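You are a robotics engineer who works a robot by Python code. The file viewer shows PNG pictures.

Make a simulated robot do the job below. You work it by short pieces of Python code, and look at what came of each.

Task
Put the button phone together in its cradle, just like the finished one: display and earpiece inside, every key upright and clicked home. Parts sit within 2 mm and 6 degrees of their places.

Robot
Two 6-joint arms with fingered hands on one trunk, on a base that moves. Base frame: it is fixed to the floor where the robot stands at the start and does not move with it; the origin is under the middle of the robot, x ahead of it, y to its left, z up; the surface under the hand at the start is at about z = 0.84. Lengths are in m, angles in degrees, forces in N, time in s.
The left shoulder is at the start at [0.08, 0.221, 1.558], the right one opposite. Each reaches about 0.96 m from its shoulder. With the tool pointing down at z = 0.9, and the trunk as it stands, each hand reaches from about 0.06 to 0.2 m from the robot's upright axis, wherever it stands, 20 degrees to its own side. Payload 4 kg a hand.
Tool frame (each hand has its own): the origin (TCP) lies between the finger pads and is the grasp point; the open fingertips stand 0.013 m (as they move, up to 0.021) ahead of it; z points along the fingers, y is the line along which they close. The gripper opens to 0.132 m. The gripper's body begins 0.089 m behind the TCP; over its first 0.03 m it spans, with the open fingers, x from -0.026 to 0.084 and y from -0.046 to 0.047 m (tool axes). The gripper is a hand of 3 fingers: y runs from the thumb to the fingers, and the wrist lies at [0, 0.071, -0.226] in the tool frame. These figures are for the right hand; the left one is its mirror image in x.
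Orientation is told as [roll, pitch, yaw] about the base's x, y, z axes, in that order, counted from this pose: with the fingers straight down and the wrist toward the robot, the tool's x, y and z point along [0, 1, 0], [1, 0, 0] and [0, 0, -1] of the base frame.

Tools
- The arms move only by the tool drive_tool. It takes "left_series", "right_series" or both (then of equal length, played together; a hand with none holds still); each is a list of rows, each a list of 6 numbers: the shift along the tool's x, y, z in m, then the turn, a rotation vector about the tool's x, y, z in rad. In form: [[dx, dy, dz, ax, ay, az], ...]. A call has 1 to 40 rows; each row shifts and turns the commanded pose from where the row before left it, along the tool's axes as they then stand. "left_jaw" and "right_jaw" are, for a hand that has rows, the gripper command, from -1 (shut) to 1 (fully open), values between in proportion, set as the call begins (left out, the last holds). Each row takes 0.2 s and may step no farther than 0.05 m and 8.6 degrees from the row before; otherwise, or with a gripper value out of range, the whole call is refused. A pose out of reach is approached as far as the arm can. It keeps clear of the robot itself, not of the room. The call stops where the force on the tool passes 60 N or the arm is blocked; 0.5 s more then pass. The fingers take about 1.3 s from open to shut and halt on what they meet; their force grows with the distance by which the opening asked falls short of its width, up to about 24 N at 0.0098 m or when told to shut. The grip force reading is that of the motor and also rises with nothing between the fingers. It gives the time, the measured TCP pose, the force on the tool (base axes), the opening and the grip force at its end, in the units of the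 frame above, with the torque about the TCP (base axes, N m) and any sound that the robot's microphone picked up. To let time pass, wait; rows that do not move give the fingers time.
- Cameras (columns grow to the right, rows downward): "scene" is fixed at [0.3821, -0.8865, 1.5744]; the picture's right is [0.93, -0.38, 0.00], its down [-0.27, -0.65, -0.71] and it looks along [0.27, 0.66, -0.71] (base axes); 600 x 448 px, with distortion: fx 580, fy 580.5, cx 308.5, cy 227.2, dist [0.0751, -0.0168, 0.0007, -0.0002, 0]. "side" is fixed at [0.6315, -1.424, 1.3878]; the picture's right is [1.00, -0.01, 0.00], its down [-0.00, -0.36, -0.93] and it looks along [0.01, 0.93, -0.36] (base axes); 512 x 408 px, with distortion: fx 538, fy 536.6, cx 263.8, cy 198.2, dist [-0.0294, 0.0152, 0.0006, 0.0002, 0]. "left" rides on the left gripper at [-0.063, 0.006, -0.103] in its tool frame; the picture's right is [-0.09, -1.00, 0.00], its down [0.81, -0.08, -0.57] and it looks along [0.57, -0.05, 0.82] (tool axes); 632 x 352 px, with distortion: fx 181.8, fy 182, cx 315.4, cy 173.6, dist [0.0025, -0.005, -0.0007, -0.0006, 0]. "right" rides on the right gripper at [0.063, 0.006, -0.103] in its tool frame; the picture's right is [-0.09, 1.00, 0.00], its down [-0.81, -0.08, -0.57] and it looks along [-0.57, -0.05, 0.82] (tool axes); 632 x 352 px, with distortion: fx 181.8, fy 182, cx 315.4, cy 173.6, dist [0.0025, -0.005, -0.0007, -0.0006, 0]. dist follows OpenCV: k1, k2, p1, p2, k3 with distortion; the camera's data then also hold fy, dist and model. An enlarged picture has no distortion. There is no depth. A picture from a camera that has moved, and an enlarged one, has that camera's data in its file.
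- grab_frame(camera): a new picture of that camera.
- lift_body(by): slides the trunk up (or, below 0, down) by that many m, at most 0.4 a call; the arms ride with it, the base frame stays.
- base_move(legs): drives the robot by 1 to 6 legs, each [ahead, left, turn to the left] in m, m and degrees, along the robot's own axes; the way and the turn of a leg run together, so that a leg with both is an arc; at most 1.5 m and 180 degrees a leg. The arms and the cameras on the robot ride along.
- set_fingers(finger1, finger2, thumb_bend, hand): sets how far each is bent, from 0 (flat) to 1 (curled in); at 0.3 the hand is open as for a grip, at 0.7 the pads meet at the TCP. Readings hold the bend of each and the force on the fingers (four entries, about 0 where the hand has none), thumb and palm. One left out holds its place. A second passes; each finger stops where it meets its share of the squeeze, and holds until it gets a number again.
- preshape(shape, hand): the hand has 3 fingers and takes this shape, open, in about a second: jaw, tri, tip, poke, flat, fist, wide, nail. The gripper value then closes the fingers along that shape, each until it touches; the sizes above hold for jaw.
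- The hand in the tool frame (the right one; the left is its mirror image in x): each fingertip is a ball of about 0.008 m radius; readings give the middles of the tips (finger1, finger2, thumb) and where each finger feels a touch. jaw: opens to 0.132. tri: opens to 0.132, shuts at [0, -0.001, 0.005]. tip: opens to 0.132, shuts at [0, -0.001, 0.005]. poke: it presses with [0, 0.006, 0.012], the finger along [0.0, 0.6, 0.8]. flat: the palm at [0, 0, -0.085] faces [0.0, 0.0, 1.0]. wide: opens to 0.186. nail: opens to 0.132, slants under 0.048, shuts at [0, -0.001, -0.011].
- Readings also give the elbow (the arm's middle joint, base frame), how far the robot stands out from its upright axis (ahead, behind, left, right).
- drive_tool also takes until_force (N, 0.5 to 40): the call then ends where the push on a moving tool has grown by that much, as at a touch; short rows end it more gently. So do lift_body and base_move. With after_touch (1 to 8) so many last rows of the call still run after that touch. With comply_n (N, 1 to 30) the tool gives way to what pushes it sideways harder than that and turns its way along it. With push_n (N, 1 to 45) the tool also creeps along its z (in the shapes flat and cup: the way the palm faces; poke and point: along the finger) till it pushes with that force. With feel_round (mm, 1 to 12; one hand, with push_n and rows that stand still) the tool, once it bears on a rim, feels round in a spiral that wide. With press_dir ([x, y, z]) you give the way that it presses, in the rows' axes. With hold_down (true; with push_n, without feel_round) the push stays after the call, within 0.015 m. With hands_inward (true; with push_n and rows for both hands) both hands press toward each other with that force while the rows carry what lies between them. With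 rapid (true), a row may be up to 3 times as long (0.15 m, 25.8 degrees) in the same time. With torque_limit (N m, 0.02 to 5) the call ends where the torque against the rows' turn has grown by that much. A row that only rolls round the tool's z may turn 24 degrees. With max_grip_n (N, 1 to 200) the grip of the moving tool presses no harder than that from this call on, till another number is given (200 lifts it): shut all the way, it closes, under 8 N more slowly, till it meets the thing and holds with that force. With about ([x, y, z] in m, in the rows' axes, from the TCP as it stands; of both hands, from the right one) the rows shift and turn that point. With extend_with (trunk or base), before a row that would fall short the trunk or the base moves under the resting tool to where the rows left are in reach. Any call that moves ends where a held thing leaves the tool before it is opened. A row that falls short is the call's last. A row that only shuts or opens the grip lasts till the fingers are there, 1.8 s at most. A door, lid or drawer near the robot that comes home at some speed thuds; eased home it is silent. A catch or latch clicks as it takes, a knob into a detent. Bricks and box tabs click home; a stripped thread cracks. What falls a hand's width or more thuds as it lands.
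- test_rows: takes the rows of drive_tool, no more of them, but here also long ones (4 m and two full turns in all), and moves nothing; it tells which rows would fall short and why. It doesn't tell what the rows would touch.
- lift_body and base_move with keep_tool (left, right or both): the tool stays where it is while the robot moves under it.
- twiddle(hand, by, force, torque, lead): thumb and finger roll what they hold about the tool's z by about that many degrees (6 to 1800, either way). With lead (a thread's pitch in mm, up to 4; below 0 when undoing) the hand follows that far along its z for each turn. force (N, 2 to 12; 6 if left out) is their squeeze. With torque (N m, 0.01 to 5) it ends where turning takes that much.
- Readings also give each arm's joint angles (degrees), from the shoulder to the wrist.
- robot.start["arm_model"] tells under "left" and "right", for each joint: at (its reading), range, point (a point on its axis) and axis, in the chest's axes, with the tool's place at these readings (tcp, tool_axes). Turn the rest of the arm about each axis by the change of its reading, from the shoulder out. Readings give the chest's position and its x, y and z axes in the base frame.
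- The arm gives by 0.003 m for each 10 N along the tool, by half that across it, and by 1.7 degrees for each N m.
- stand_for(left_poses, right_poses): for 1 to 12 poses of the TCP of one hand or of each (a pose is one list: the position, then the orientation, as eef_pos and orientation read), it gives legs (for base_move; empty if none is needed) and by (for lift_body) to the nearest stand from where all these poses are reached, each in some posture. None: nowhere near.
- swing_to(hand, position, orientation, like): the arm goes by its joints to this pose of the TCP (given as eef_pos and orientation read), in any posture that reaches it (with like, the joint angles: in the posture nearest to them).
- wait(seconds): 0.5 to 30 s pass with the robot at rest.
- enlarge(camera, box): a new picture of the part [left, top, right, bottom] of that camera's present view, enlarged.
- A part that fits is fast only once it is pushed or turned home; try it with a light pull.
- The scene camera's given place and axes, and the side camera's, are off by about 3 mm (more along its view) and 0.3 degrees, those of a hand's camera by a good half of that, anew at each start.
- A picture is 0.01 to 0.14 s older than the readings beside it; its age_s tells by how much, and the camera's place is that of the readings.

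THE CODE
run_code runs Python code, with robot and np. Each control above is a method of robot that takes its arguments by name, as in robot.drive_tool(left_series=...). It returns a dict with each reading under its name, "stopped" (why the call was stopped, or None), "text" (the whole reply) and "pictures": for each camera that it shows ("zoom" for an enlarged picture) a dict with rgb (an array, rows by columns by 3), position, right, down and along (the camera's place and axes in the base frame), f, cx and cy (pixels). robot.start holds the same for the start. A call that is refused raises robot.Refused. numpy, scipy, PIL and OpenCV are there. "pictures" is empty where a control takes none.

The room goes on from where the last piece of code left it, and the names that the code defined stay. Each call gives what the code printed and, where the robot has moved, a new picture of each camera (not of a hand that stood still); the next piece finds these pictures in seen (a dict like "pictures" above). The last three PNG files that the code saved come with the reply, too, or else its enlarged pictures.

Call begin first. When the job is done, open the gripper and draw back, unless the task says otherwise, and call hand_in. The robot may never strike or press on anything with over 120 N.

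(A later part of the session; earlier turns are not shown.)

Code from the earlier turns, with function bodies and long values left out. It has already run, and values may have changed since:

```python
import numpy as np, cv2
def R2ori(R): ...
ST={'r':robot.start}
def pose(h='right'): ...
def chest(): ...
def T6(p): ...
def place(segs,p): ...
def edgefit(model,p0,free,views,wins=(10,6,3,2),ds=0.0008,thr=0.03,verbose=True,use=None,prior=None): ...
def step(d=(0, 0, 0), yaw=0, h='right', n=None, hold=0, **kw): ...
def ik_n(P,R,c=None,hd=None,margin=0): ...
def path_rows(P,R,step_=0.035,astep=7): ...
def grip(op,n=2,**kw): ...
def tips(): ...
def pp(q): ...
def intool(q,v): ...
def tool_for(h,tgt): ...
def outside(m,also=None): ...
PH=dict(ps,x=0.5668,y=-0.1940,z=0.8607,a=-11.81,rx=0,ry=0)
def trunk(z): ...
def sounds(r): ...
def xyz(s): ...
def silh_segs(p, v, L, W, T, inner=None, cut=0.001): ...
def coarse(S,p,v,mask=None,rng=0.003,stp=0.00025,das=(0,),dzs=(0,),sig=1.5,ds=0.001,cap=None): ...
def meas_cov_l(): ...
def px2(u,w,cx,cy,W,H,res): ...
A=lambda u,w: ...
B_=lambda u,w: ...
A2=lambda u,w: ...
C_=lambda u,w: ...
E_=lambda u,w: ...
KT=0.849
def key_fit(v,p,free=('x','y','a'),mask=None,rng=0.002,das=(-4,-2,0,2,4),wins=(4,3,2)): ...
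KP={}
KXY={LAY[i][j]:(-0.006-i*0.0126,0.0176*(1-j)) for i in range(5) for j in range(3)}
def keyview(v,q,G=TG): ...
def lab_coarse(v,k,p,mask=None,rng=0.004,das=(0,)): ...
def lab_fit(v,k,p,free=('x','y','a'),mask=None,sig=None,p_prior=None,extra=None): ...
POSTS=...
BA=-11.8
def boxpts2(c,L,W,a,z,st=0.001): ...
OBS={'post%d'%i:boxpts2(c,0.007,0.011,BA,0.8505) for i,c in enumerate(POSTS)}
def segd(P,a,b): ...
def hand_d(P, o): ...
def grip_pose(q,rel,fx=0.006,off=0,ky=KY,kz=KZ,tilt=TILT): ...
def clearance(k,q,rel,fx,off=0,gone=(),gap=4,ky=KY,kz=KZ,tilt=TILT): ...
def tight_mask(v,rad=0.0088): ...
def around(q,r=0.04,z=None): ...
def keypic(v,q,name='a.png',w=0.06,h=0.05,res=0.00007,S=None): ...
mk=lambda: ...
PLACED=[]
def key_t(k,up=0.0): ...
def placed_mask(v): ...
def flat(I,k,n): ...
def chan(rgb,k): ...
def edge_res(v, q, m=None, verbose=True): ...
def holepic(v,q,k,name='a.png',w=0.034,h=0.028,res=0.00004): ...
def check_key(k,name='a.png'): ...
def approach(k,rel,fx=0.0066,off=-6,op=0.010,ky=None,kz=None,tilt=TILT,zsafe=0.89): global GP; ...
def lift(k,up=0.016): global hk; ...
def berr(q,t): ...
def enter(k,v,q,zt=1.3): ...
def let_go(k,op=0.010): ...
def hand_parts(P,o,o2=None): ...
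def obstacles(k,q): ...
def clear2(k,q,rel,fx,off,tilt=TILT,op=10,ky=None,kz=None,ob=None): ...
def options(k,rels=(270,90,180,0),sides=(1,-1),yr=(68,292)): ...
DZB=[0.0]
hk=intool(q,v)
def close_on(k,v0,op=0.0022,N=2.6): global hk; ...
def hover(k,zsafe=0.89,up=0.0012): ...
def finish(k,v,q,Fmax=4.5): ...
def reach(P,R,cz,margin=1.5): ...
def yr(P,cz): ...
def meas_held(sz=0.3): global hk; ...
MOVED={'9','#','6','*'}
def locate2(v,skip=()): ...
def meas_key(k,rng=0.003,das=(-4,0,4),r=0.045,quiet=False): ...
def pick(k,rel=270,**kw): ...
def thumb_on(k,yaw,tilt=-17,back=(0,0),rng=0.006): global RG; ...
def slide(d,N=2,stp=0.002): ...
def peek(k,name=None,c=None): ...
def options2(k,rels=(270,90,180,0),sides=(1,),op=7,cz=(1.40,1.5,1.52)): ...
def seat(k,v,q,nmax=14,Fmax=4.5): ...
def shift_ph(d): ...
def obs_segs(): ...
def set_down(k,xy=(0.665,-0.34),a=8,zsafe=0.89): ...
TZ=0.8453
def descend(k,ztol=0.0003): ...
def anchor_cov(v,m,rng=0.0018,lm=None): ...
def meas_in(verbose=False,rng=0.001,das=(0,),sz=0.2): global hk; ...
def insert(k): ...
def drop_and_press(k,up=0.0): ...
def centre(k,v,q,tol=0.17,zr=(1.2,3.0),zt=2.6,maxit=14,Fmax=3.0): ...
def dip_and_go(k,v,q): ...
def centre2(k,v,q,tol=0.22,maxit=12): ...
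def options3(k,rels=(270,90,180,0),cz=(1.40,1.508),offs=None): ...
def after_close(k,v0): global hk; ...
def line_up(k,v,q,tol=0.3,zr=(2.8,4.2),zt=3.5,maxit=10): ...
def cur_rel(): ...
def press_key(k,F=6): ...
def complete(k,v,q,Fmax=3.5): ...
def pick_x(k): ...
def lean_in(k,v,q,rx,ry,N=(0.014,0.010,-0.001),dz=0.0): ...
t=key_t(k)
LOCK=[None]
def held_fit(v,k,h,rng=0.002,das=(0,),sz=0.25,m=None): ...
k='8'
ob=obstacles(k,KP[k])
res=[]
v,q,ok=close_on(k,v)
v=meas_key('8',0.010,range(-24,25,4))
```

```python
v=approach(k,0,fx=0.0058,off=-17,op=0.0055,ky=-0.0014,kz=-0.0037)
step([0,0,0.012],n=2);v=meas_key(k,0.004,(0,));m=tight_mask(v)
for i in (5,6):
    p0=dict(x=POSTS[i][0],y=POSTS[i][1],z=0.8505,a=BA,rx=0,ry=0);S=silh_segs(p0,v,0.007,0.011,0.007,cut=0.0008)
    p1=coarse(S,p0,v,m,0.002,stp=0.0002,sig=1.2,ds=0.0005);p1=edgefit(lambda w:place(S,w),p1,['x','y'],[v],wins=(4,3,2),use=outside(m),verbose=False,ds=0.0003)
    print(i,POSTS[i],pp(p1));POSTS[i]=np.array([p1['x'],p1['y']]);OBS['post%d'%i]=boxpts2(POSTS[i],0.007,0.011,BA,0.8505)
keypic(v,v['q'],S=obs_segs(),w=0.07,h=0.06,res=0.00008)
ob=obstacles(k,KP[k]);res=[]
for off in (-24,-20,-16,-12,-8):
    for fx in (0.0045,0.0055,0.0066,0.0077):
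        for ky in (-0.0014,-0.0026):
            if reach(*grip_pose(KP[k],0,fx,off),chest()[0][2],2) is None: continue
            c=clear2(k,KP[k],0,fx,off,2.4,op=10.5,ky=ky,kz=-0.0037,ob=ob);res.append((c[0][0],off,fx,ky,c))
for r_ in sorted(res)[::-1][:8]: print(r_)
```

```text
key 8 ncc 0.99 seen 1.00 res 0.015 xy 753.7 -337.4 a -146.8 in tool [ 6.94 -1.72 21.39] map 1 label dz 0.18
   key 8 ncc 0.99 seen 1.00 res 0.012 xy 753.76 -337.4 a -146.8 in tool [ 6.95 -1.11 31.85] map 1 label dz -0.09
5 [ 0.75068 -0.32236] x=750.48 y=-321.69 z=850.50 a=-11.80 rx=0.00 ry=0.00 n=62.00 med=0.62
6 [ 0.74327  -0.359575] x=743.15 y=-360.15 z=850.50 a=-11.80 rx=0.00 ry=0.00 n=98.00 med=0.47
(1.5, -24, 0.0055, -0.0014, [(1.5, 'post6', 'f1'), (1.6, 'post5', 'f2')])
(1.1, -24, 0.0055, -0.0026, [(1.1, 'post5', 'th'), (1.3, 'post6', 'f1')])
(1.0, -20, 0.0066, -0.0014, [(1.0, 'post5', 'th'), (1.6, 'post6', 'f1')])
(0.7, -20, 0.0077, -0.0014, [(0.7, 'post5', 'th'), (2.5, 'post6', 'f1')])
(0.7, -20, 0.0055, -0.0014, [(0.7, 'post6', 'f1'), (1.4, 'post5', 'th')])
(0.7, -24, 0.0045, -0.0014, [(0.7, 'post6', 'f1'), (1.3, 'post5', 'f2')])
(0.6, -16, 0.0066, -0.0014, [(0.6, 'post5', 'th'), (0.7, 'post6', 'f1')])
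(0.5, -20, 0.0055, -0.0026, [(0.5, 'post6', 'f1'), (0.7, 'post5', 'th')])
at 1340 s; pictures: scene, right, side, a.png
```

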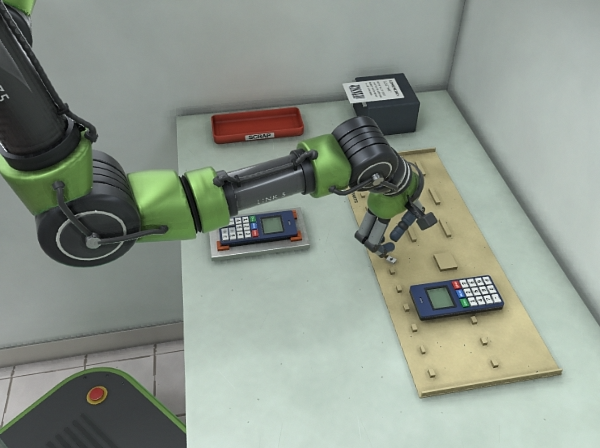

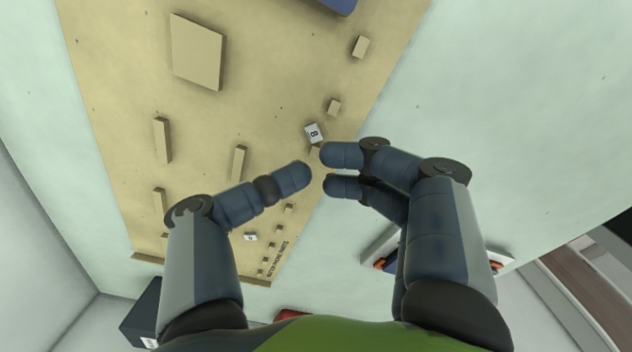

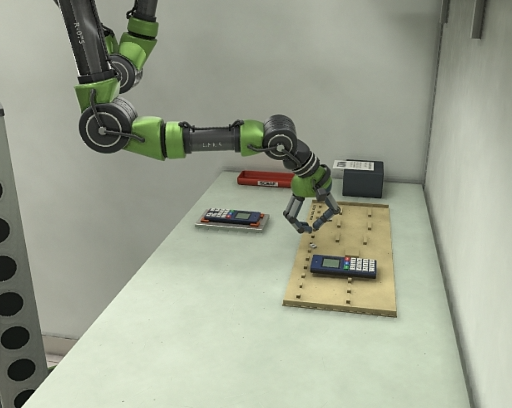

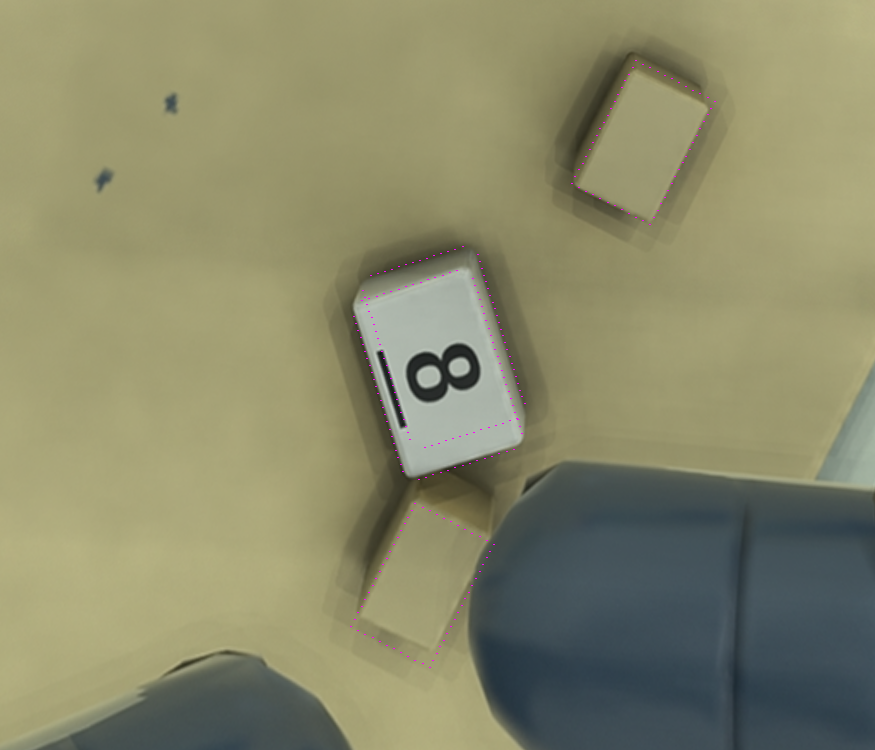

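```python
import inspect
k='8'
print(KP['8'],KT,TZ)
ob=obstacles('8',KP['8'])
for off,fx in ((-17,0.0058),(-20,0.0066),(-22,0.006),(-24,0.0055)):
    print(off,fx,clear2('8',KP['8'],0,fx,off,2.4,op=5.5+5,ky=-0.0014,kz=-0.0037,ob=ob),clear2('8',KP['8'],0,fx,off,2.4,op=8,ky=-0.0014,kz=-0.0037,ob=ob))
v=approach('8',0,fx=0.0066,off=-20,op=0.0055,ky=-0.0014,kz=-0.0037)
keypic(v,v['q'],'a.png',res=0.0001)
print(ST['r']['right_orientation'],tips())
```

```text
{'x': np.float64(0.753759025602618), 'y': np.float64(-0.33739966735792043), 'z': np.float64(0.849), 'a': np.float64(-146.78788621958188), 'rx': 0, 'ry': 0, 'n': np.float64(1.0), 'med': 0.011812097887348608} 0.849 0.8453
-17 0.0058 [(0.3, 'post6', 'f1'), (1.0, 'post5', 'th')] [(0.5, 'post6', 'f1'), (1.0, 'post5', 'th')]
-20 0.0066 [(1.0, 'post5', 'th'), (1.6, 'post6', 'f1')] [(1.0, 'post5', 'th'), (1.7, 'post6', 'f1')]
-22 0.006 [(1.4, 'post5', 'th'), (1.5, 'post6', 'f1')] [(1.2, 'post5', 'f2'), (1.6, 'post6', 'f1')]
-24 0.0055 [(1.5, 'post6', 'f1'), (1.6, 'post5', 'f2')] [(0.7, 'post5', 'f2'), (1.6, 'post6', 'f1')]
   key 8 ncc 0.99 seen 1.00 res 0.013 xy 753.79 -337.42 a -146.8 in tool [ 6.99 -1.65 22.01] map 1 label dz -0.28
[0.0, 2.3, -166.7] [[ 0.0118  0.0106 -0.0104]
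 [-0.0124  0.0107 -0.0116]
 [-0.0001 -0.0113 -0.0127]]
at 1342 s; pictures: scene, right, side, a.png
```

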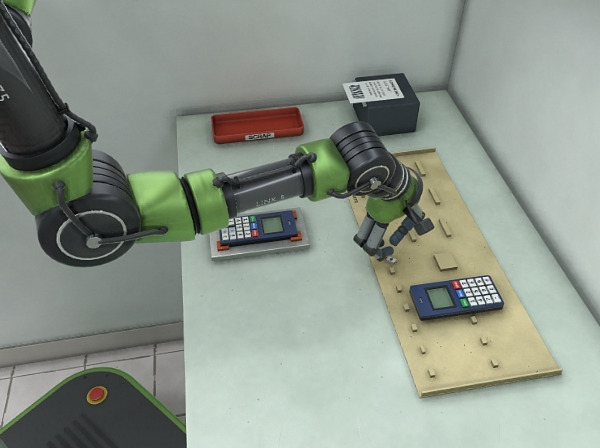

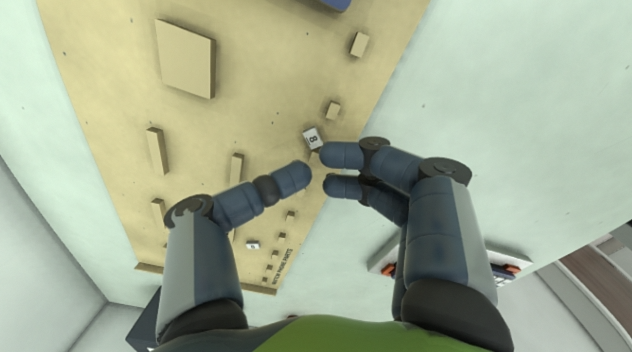

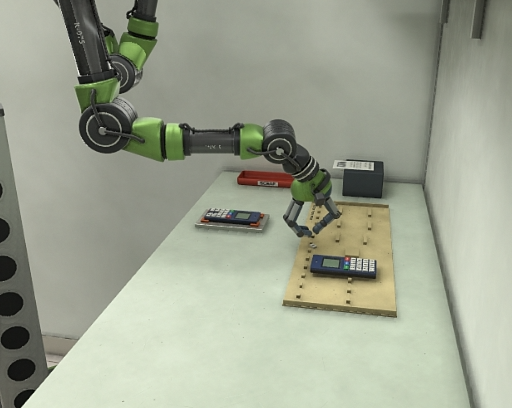

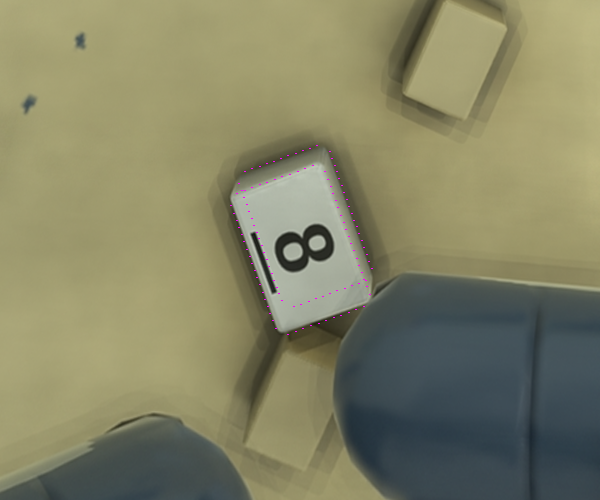

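```python
v=approach('8',0,fx=0.0062,off=-21.5,op=0.0055,ky=-0.0014,kz=-0.0037)
v=descend('8');v0=v
keypic(v,v['q'],'a.png',res=0.0001)
print(intool(v['q'],v)[0]*1000, ST['r']['right_finger forces'],ST['r']['right_mean force'] if 'right_mean force' in ST['r'] else ST['r']['right_force'])
```

```text
key 8 ncc 0.99 seen 1.00 res 0.016 xy 753.68 -337.38 a -146.8 in tool [ 7.11  0.38 21.83] map 1 label dz 0.20
   [map 1 dz 0.16]   servo 0 [ -0.51  -1.06 -21.07] [ 0.06 -0.05 -0.15]
   [map 1 dz -0.32]   servo 1 [-0.32  0.3  -0.3 ] [ 0.02 -0.09 -0.13]
   [map 1 dz -0.21]   servo 0 [-0.32  0.32 -4.82] [ 0.02 -0.09 -0.13]
   [map 1 dz 0.01]   servo 1 [ 0.64 -0.17  0.38] [ 0.08 -0.11 -0.18]
   [map 1 dz 0.31]   servo 2 [-0.53 -0.14  0.61] [ 0.02 -0.06 -0.2 ]
   [map 1 dz 0.09]   servo 3 [-0.27 -0.25 -0.2 ] [ 0.02 -0.04 -0.18]
   forces [0.0, 0.0, 0.1, 0.1, 0.1, 0.0] None
[ 6.39285452 -1.05015348 -3.51069184] [0.0, 0.0, 0.1, 0.1, 0.1, 0.0] [0.2, -0.3, 0.0]
at 1347 s; pictures: scene, right, side, a.png
```

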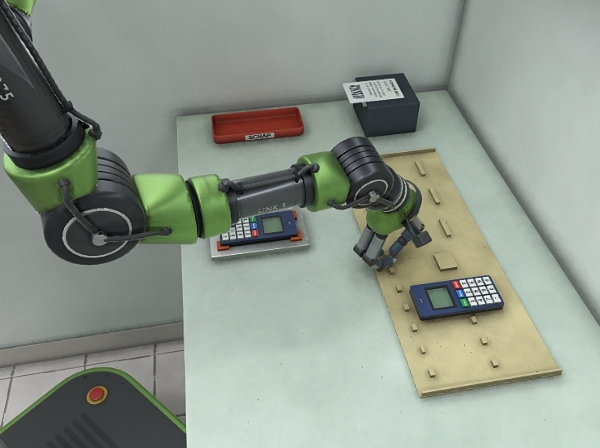

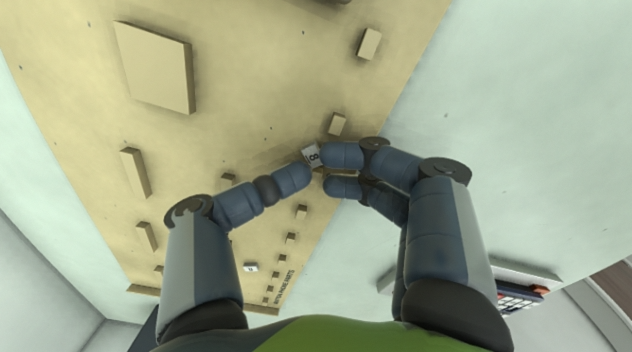

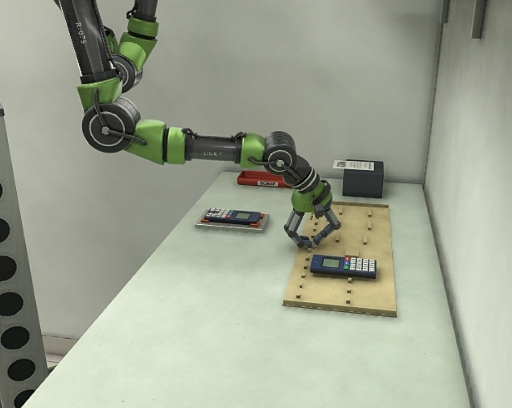

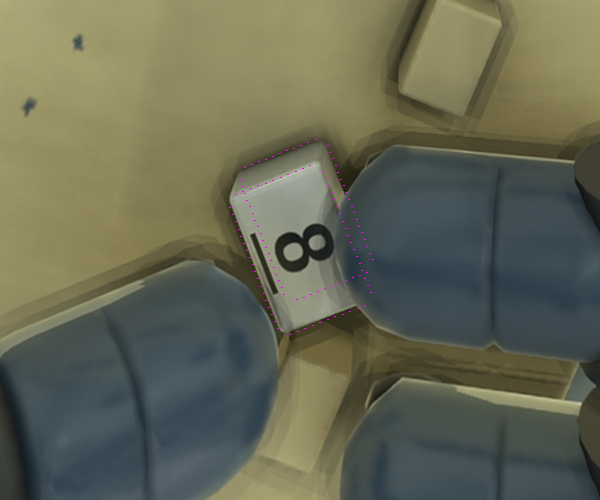

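```python
r=grip(0.0,n=4,max_grip_n=2.6);ff=r['right_finger forces'];print('closed',ff,r.get('right_touch'),r['right_mean force'],tips()[:,1:].round(4).tolist(),sounds(r))
v,q=after_close(k,v0)
keypic(v,q,'a.png',res=0.0001);print(q)
```

```text
closed [2.6, 1.8, 0.0, 0.0, 2.9, 0.0] [[0.0069, 0.0041, -0.0033], [-0.0071, 0.0027, -0.0029], [0.0047, -0.0059, -0.0022]] [-1.17, 0.48, 0.32] [[0.0085, -0.0103], [0.0082, -0.0103], [-0.0092, -0.0113]] []
   ncc 0.91 x=753.89 y=-336.93 z=849.00 a=-164.57 rx=-0.67 ry=-0.18 n=0.59 med=0.06 [ 6.   -1.33 -3.29] label depth bias 0.14
{'x': np.float64(0.7538896473330919), 'y': np.float64(-0.3369281941418982), 'z': np.float64(0.849), 'a': np.float64(-164.57354566376878), 'rx': np.float64(-0.6650567244602013), 'ry': np.float64(-0.18417312139537398), 'n': np.float64(0.592875926368635), 'med': 0.061615285248782944}
at 1348 s; pictures: scene, right, side, a.png
```

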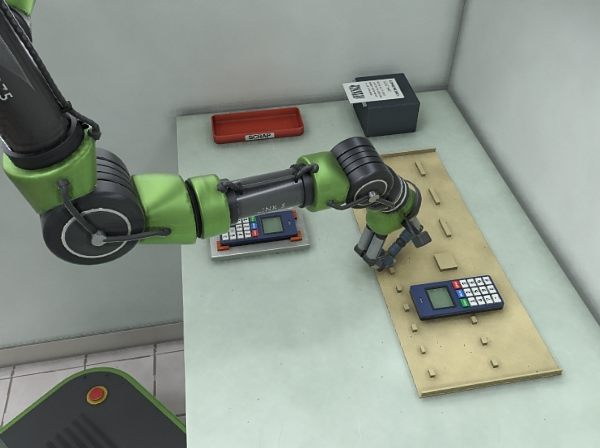

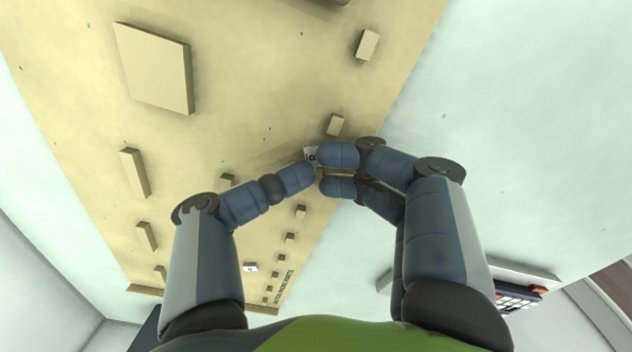

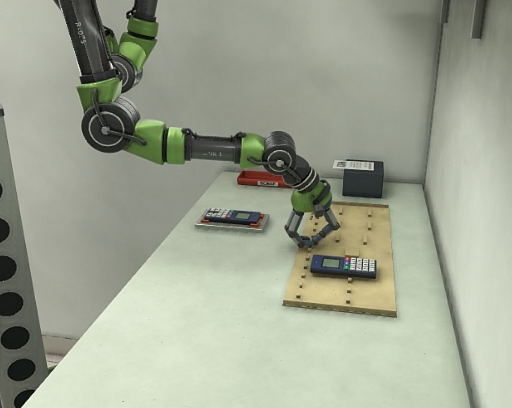

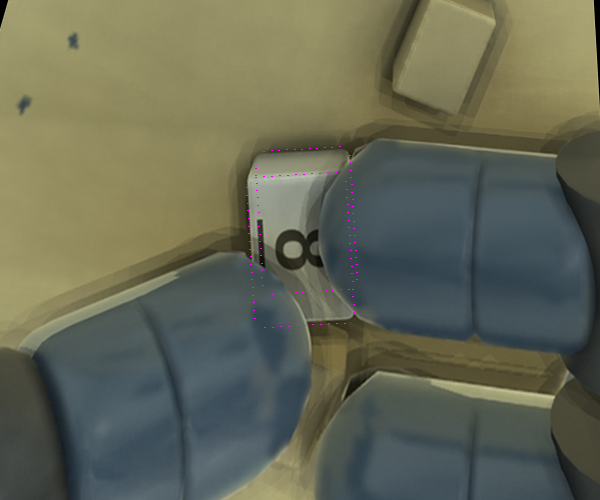

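```python
LOCK[0]=None
v,q=lift(k);keypic(v,q,'a.png',res=0.0001);print(q)
```

```text
lifted 0.0001 [2.6, 0.0, 0.1, 0.0, 2.5, 0.0] [[0.0069, 0.0037, -0.003], None, [0.005, -0.006, -0.0021]] []
   in hand [ 6.03 -1.41 -3.27] x=754.67 y=-337.48 z=864.53 a=-164.47 rx=-0.07 ry=-0.96 n=0.60 med=0.07
{'x': np.float64(0.7546669814563249), 'y': np.float64(-0.33748041496347947), 'z': np.float64(0.8645263149880749), 'a': np.float64(-164.47357339093898), 'rx': np.float64(-0.0679578467157833), 'ry': np.float64(-0.9612144048566297), 'n': np.float64(0.6002868754482429), 'med': 0.0652992424023232, 'ncc': np.float64(0.9478876414356613), 'zl': np.float64(-0.12349514079457169)}
at 1350 s; pictures: scene, right, side, a.png
```

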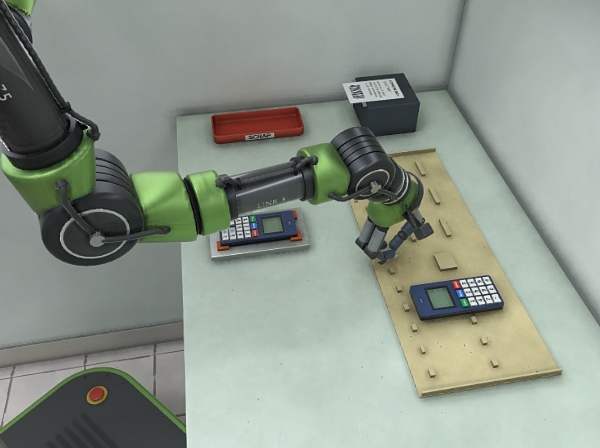

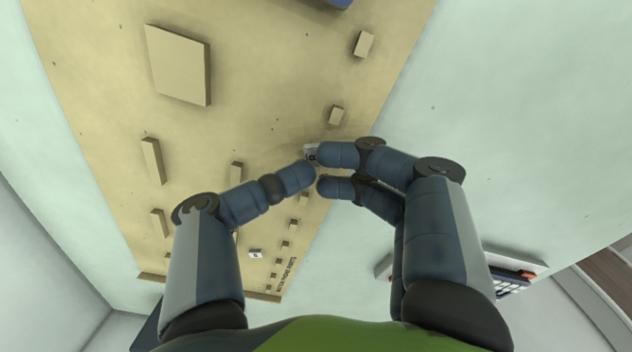

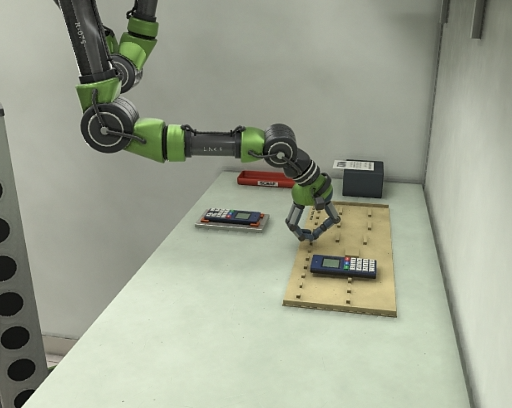

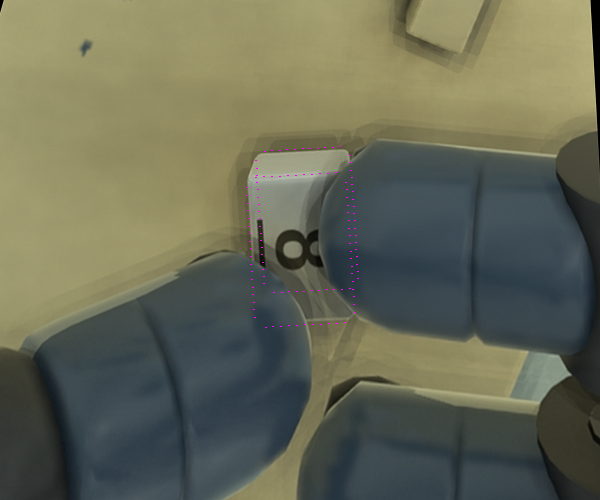

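```python
print(chest()[0],PH, KXY['8'],KXY['0'],KXY['5'],KXY['7'])
for P in ([0.665,-0.34,0.843],[0.645,-0.43,0.843],[0.78,-0.345,0.846],list(xyz(key_t('8')))):
    for cz in (1.40,1.508,1.58):
        print(np.round(P,3),cz,yr(P,cz))
```

```text
[ 0.1086 -0.2034  1.5071] {'x': 0.5668, 'y': -0.194, 'z': 0.8607, 'a': -11.81, 'rx': 0, 'ry': 0, 'L': 0.1288, 'W': 0.0566, 'wx': np.float64(0.025999625103103826), 'wl': np.float64(0.042596540750709136), 'ww': np.float64(0.04861665315720571), 'sx': np.float64(0.05599311989523174), 'sl': np.float64(0.0075824203205903514), 'sw': np.float64(0.01660668068006797), 'mx': np.float64(-0.03102869376658727), 'ml': np.float64(0.06422248772493723), 'mw': np.float64(0.053284536194672515), 'mz': np.float64(2.0671034181622206e-05), 'r': np.float64(0.002737282320980017), 'n': 3687, 'med': 0.2291034972999328} (-0.0438, 0.0) (-0.0564, 0.0) (-0.0312, 0.0) (-0.0438, 0.0176)
[ 0.665 -0.34   0.843] 1.4 [[90, 174], [192, 276]]
[ 0.665 -0.34   0.843] 1.508 [[60, 174], [192, 306]]
[ 0.665 -0.34   0.843] 1.58 [[0, 174], [192, 354]]
[ 0.645 -0.43   0.843] 1.4 [[78, 156], [180, 264]]
[ 0.645 -0.43   0.843] 1.508 [[48, 162], [180, 294]]
[ 0.645 -0.43   0.843] 1.58 [[0, 162], [180, 354]]
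[ 0.78  -0.345  0.846] 1.4 [[78, 168], [192, 288]]
[ 0.78  -0.345  0.846] 1.508 [[42, 174], [192, 324]]
[ 0.78  -0.345  0.846] 1.58 [[96, 174], [192, 264]]
[ 0.524 -0.185  0.866] 1.4 [[132, 204], [228, 300]]
[ 0.524 -0.185  0.866] 1.508 [[108, 204], [222, 324]]
[ 0.524 -0.185  0.866] 1.58 [[78, 210], [222, 354]]
at 1350 s; pictures: none, as the robot has not moved
```

```python
def nail_clear(h,up,rx=0,ry=0,o1=0.0,o2=-3.0,kk='8'):
    tg=dict(key_t(kk,up),rx=rx,ry=ry);P,R=tool_for(h,tg);out=[]
    for j in PLACED:
        t=key_t(j);X=boxpts2([t['x'],t['y']],0.010,0.015,t['a'],t['z'])
        L=(X-P)@R*1000;d=hand_parts(L,o1,o2);out+= [(round(float(x),2),j,n) for x,n in zip(d,['f1','f2','th'])]
    return sorted(out)[:4]
print(tips())
for up in (0.003,0.002,0.0015,0.001):
    print(up,nail_clear(hk,up))
P,R=tool_for(hk,key_t('8',0.002));print(P,R2ori(R))
for cz in (1.54,1.56,1.58):
    for dz in (0,0.03):
        s=reach(P+[0,0,dz],R,cz,1.0);print(cz,dz,None if s is None else s)
print(robot.start['arm_model']['right'])
print(ST['r']['right_joint angles'])
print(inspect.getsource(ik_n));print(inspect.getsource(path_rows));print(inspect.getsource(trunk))
```

```text
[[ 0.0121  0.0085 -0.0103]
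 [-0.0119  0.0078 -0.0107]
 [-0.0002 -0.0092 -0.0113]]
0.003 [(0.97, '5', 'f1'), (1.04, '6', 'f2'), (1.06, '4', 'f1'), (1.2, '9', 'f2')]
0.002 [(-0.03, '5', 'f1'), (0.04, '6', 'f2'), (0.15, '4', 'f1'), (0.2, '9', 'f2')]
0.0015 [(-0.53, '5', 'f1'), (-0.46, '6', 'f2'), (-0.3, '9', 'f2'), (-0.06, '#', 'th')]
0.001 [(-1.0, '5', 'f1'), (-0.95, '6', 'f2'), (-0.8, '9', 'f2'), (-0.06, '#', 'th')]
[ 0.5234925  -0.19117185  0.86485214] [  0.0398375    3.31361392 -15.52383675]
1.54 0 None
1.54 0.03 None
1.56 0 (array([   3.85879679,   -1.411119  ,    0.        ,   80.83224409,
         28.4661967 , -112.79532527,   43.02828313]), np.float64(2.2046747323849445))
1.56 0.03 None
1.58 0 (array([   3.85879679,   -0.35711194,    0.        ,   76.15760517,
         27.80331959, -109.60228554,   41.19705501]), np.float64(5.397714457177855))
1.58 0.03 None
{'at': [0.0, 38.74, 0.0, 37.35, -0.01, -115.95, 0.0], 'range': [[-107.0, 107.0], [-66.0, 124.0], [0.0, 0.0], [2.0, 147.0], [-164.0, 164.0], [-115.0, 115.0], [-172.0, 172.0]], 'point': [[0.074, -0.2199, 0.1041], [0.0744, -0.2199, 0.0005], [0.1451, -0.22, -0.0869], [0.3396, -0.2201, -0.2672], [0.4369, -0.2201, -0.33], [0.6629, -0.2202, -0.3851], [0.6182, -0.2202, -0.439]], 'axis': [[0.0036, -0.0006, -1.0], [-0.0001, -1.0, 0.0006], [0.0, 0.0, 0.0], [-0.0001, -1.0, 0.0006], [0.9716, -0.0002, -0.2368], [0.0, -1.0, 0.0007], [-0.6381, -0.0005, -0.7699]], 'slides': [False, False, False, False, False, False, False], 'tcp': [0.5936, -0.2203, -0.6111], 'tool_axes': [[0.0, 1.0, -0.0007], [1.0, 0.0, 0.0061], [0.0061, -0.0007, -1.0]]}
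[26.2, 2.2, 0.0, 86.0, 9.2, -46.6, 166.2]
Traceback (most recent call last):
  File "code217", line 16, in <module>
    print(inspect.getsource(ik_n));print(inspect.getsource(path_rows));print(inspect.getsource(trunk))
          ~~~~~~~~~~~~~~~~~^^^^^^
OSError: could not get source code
at 1350 s; pictures: none, as the robot has not moved
```

```python
def h_of(rel,fx,off,ky,kz,tilt=2.4):
    q=key_t('8');P,R=grip_pose(q,rel,fx,off,ky,kz,tilt);Rk,t=T6(q);return (R.T@(t-P),R.T@Rk)
for nm,h,o1,o2 in (('x180',h_of(180,0.0062,-4,-0.0014,-0.0033),0,-3),('x180 deep',h_of(180,0.0062,-4,-0.0014,-0.0030),0,-3),('x180 shallow',h_of(180,0.0062,-4,-0.0014,-0.0027),0,-3),('l270',h_of(270,0.0066,-6,-0.0016,-0.0033),4,-2)):
    for up in (0.002,0.0015,0.001):
        print(nm,up,nail_clear(h,up,o1=o1,o2=o2))
print(hk)
```

```text
x180 0.002 [(0.19, '5', 'th'), (0.21, '*', 'f2'), (0.21, '4', 'th'), (0.29, '7', 'f2')]
x180 0.0015 [(-0.31, '5', 'th'), (-0.29, '*', 'f2'), (-0.21, '7', 'f2'), (-0.19, '4', 'th')]
x180 0.001 [(-0.81, '5', 'th'), (-0.79, '*', 'f2'), (-0.71, '7', 'f2'), (-0.19, '4', 'th')]
x180 deep 0.002 [(0.49, '5', 'th'), (0.5, '4', 'th'), (0.51, '*', 'f2'), (0.58, '#', 'f1')]
x180 deep 0.0015 [(-0.01, '5', 'th'), (0.01, '*', 'f2'), (0.01, '4', 'th'), (0.09, '7', 'f2')]
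x180 deep 0.001 [(-0.51, '5', 'th'), (-0.49, '*', 'f2'), (-0.41, '7', 'f2'), (-0.19, '4', 'th')]
x180 shallow 0.002 [(0.79, '5', 'th'), (0.8, '4', 'th'), (0.81, '*', 'f2'), (0.87, '#', 'f1')]
x180 shallow 0.0015 [(0.29, '5', 'th'), (0.3, '4', 'th'), (0.31, '*', 'f2'), (0.39, '7', 'f2')]
x180 shallow 0.001 [(-0.21, '5', 'th'), (-0.19, '*', 'f2'), (-0.19, '4', 'th'), (-0.11, '7', 'f2')]
l270 0.002 [(0.06, '6', 'f1'), (0.06, '9', 'f1'), (0.19, '#', 'f2'), (0.29, '*', 'th')]
l270 0.0015 [(-0.44, '6', 'f1'), (-0.44, '9', 'f1'), (-0.31, '#', 'f2'), (-0.2, '*', 'th')]
l270 0.001 [(-0.94, '9', 'f1'), (-0.91, '6', 'f1'), (-0.81, '#', 'f2'), (-0.6, '*', 'th')]
(array([ 0.00603101, -0.00141495, -0.00326735]), array([[ 6.48133887e-02,  9.97897160e-01,  6.94132972e-04],
       [ 9.96231627e-01, -6.46650060e-02, -5.78012391e-02],
       [-5.76348063e-02,  4.43781140e-03, -9.98327869e-01]]))
at 1350 s; pictures: none, as the robot has not moved
```

```python
LOCK[0]=-0.0033
for cz in (1.508,1.53,1.55): print(cz,yr([0.665,-0.34,0.843],cz),yr([0.665,-0.34,0.89],cz))
r=step([0,0,0.025],n=3)
trunk(1.55)
print(pose()[0],chest()[0])
v,q=meas_held(0.1);print(pp(q),(hk[0]*1000).round(2))
for cz in (1.55,1.57,1.58): print(cz,yr([0.665,-0.34,0.843],cz),yr([0.665,-0.34,0.89],cz))
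```

```text
1.508 [[60, 174], [192, 306]] [[72, 174], [192, 294]]
1.53 [[48, 174], [192, 318]] [[66, 174], [192, 300]]
1.55 [[36, 174], [192, 336]] [[60, 174], [192, 306]]
chest [ 0.1094 -0.2031  1.5502]
[ 0.7518 -0.3314  0.8863] [ 0.1094 -0.2031  1.5502]
x=754.14 y=-336.61 z=889.36 a=-164.21 rx=-0.05 ry=-1.20 n=0.60 med=0.05 [ 6.01 -1.43 -3.3 ]
1.55 [[36, 174], [192, 336]] [[60, 174], [192, 306]]
1.57 [[0, 174], [192, 354]] [[54, 174], [192, 312]]
1.58 [[0, 174], [192, 354]] [[48, 174], [192, 318]]
at 1352 s; pictures: scene, right, left, side, 5984_zoom.png, 5985_zoom.png
```

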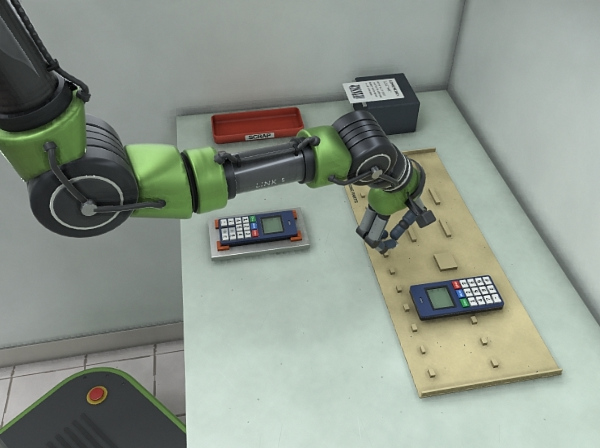

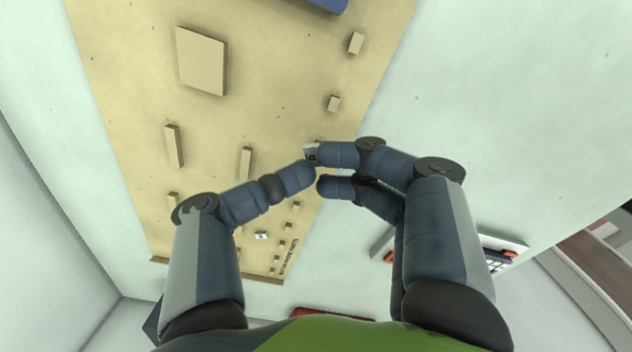

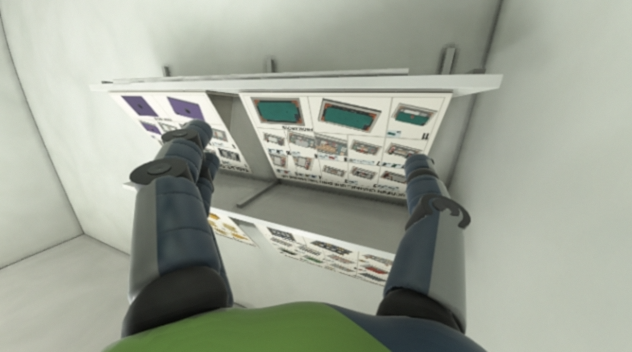

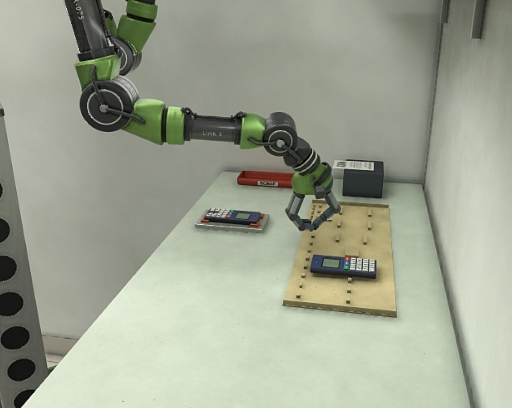

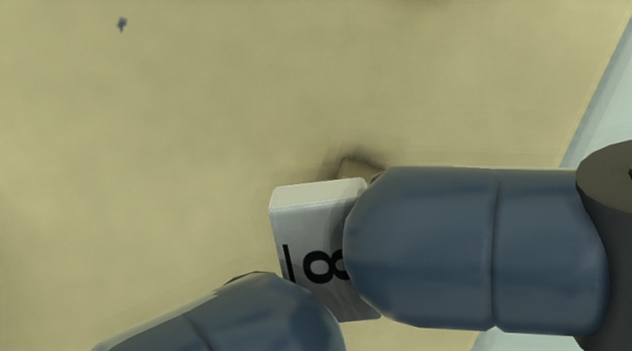

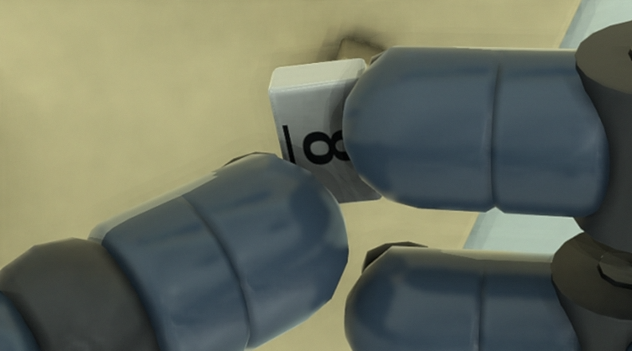

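```python
v,q=set_down('8',(0.665,-0.34),a=299)
LOCK[0]=None
print(ST['r']['right_orientation'],ST['r']['right_joint angles'])
```

```text
z 1.26 tilt -0.4 -2.1 [-0.14, 0.31, 0.15] [2.2, 0.0, 0.1, 0.1, 2.3, 0.1]
[]
lies at x=663.80 y=-340.72 z=845.30 a=299.17 rx=0.00 ry=0.00 n=1.00 med=0.02 ncc 0.99 | z -0.19 tilt 0.2 -0.2
[-0.1, -1.4, -65.0] [34.1, 5.9, 0.0, 75.1, 33.0, -101.2, 59.9]
at 1363 s; pictures: scene, right, side, b.png
```

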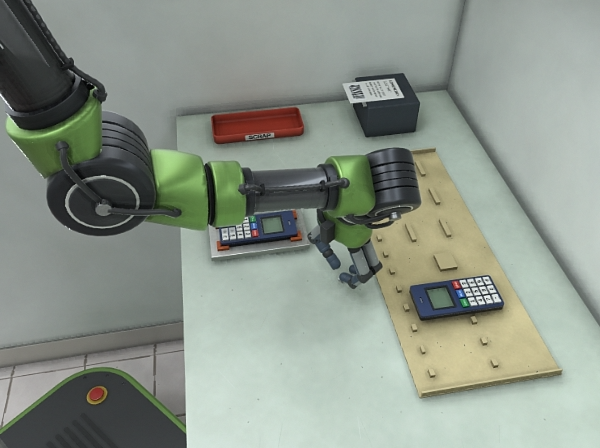

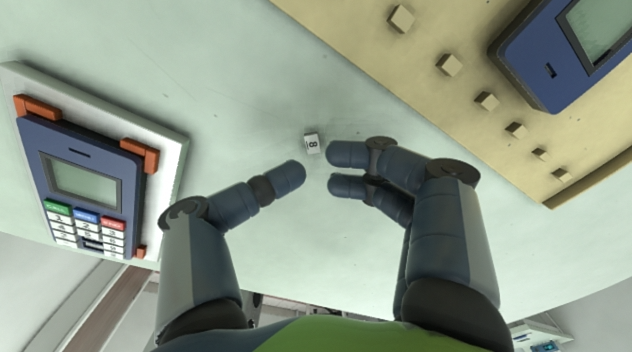

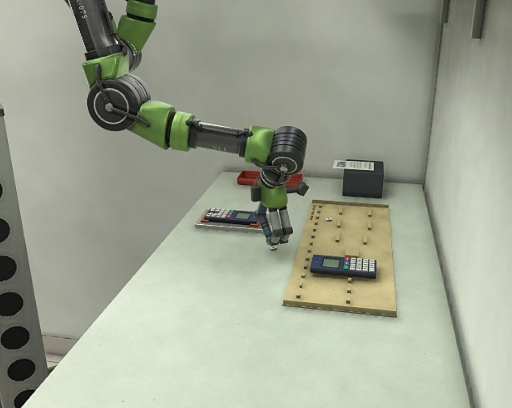

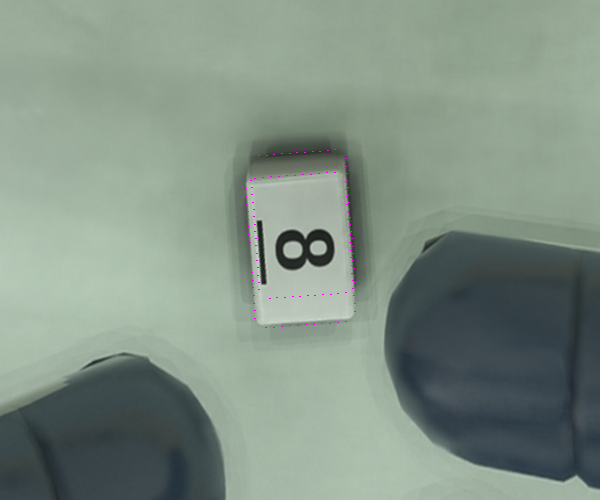

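```python
v=approach('8',270,fx=0.0066,off=-7,op=0.010,ky=-0.0015,kz=-0.0035,tilt=2.4)
v=descend('8');v0=v
keypic(v,v['q'],'a.png',res=0.0001)
print(intool(v['q'],v)[0]*1000, ST['r']['right_finger forces'],ST['r']['right_orientation'])
```

```text
key 8 ncc 0.99 seen 1.00 res 0.014 xy 663.24 -340.9 a 298.9 in tool [ 8.15 -0.63 21.28] map 0 label dz -0.14
   [map 0 dz -0.10]   servo 0 [  0.71  -1.25 -20.31] [-0.37 -0.05 -0.08]
   [map 0 dz -0.69]   servo 1 [-0.07  0.75  0.05] [ 0.36  0.34 -0.18]
   [map 0 dz -0.26]   servo 2 [-0.41 -0.45  0.51] [ 0.14 -0.27  0.29]
   [map 0 dz -0.33]   servo 0 [-0.42 -0.42 -4.05] [ 0.14 -0.27  0.29]
   [map 0 dz -0.79]   servo 1 [ 1.04 -0.43 -0.32] [-0.36 -0.2  -0.13]
   [map 0 dz -0.88]   servo 2 [-0.22 -0.12  0.75] [-0.13  0.16 -0.29]
   [map 0 dz 0.48]   servo 3 [-0.33  0.23 -0.65] [ 0.29 -0.11  0.25]
   [map 0 dz 0.02]   servo 4 [-0.09  0.55  0.19] [-0.25  0.1   0.36]
   forces [0.1, 0.0, 0.0, 0.1, 0.1, 0.0] None
[ 6.03616598 -1.68185942 -3.70053792] [0.1, 0.0, 0.0, 0.1, 0.1, 0.0] [-0.2, 2.6, -158.5]
at 1374 s; pictures: scene, right, side, a.png
```

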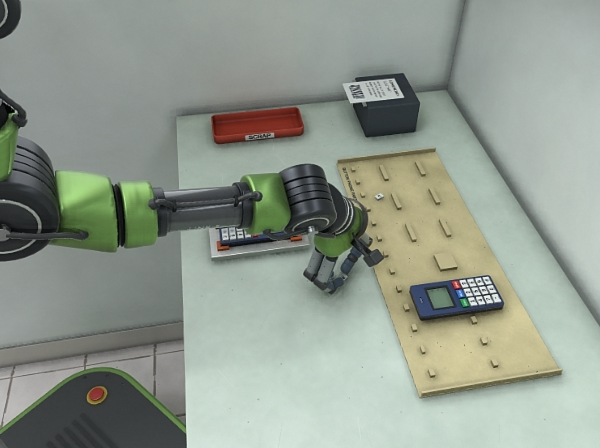

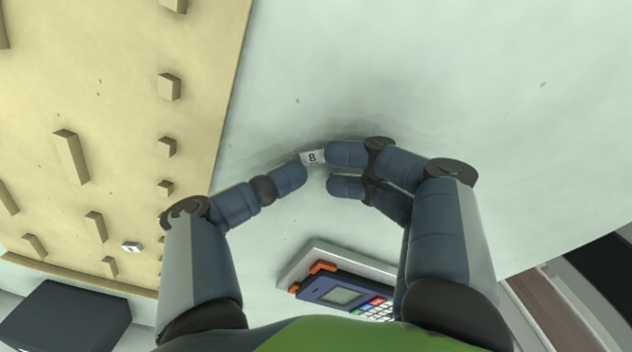

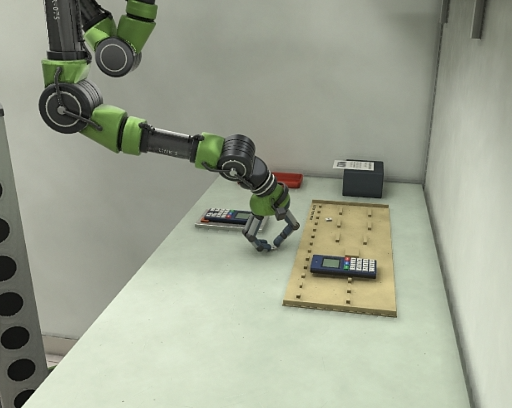

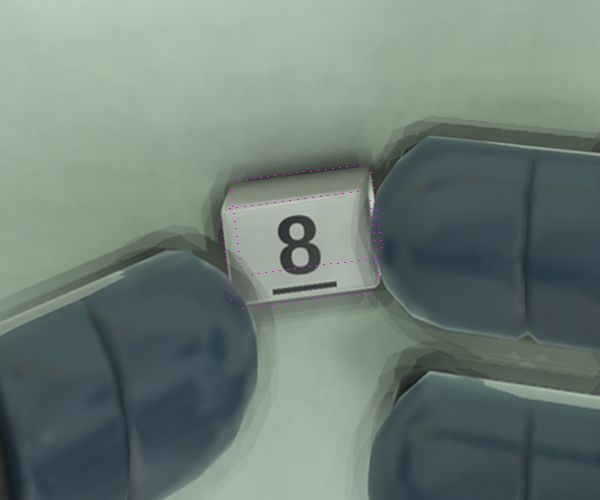

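```python
v,q,ok=close_on('8',v0);print(ok)
if ok:
    v,q=lift('8')
keypic(v,q,'a.png',res=0.0001);print(q)
```

```text
closed 0.0027 [3.2, 0.0, 0.0, 0.0, 3.8, 0.1] [[0.0065, 0.0072, -0.0022], None, [0.0034, -0.0081, -0.0024]] [-0.05, 0.05, 0.94] [[0.0118, -0.01], [0.0073, -0.0124], [-0.0108, -0.0114]]
   ncc 0.99 x=662.88 y=-341.47 z=845.30 a=302.45 rx=0.07 ry=-0.32 n=1.00 med=0.03 [ 6.44 -1.13 -3.53] label depth bias -0.38
True
lifted 0.0027 [3.1, 0.0, 0.0, 0.1, 3.2, 0.0] [[0.0075, 0.0076, -0.002], None, [0.0049, -0.008, -0.0026]] []
   in hand [ 6.35 -0.88 -3.51] x=663.69 y=-340.88 z=860.19 a=-57.68 rx=0.64 ry=-2.36 n=1.00 med=0.04
{'x': np.float64(0.6636872208172243), 'y': np.float64(-0.34088376361362394), 'z': np.float64(0.8601931271713406), 'a': np.float64(-57.68203959654668), 'rx': np.float64(0.6369576959463596), 'ry': np.float64(-2.3619111240431514), 'n': np.float64(1.0), 'med': 0.036086553044481245, 'ncc': np.float64(0.9639387059353788), 'zl': np.float64(-0.14075271548219526)}
at 1377 s; pictures: scene, right, side, a.png
```

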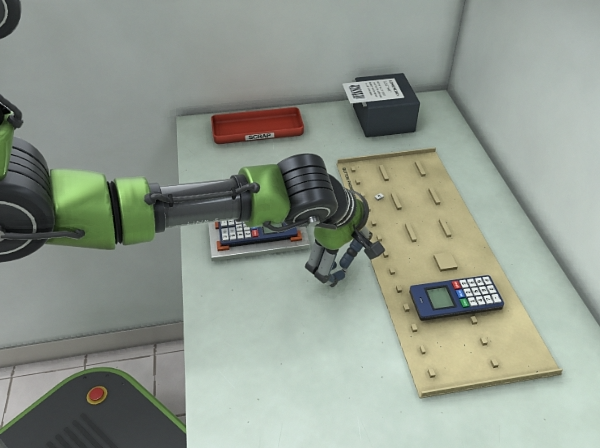

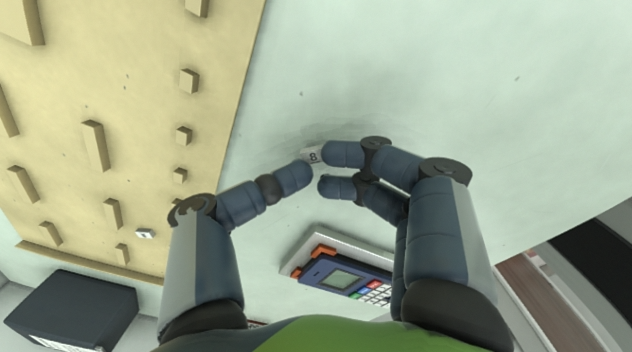

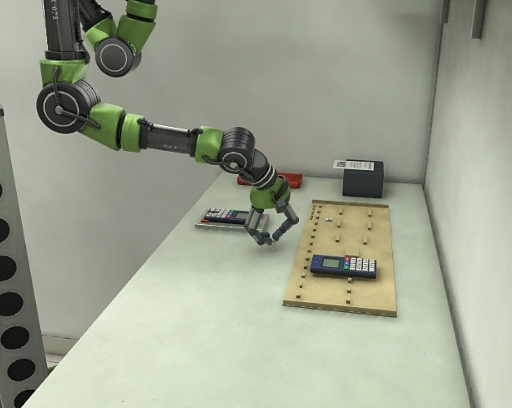

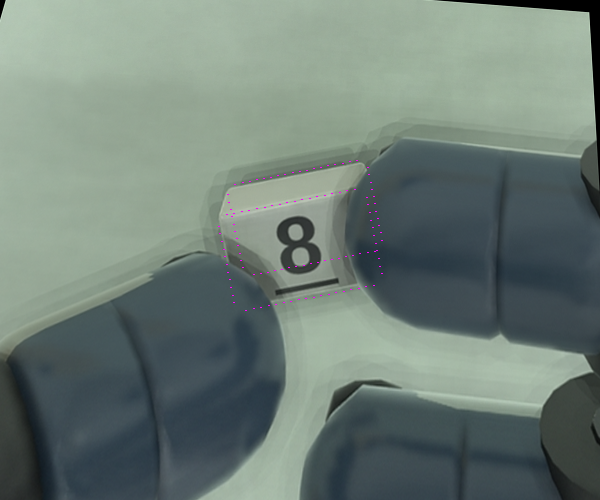

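```python
step([0,0,0.03],n=4);trunk(1.508)
v,q=hover(k,up=0.0016); t=key_t(k)
print(berr(q,t),ST['r']['right_finger forces'],ST['r']['right_orientation'])
holepic(v,q,k,'a.png')
```

```text
chest [ 0.1077 -0.2028  1.5104]
   held [ 6.67 -0.9  -4.04] L10 ncc 0.95 res 0.040 cover 343 0.16 [ 0.01  0.05 -0.03  0.01]
   err along -0.40 across -0.79 above 13.36  turn -0.51 tilt -0.12 -1.96
   held [ 6.69 -0.89 -4.06] L10   err along -0.37 across -0.53 above 6.68  turn 0.07 tilt -0.26 -0.31
   held [ 6.64 -0.91 -3.96] L9   err along -0.59 across -0.05 above 4.46  turn 0.10 tilt -0.33 -0.23
[-0.57071052 -0.07886733  4.45586556] [3.0, 0.0, 0.0, 0.0, 3.0, 0.2] [-3.8, 1.0, -111.8]
at 1385 s; pictures: scene, right, left, side, a.png
```

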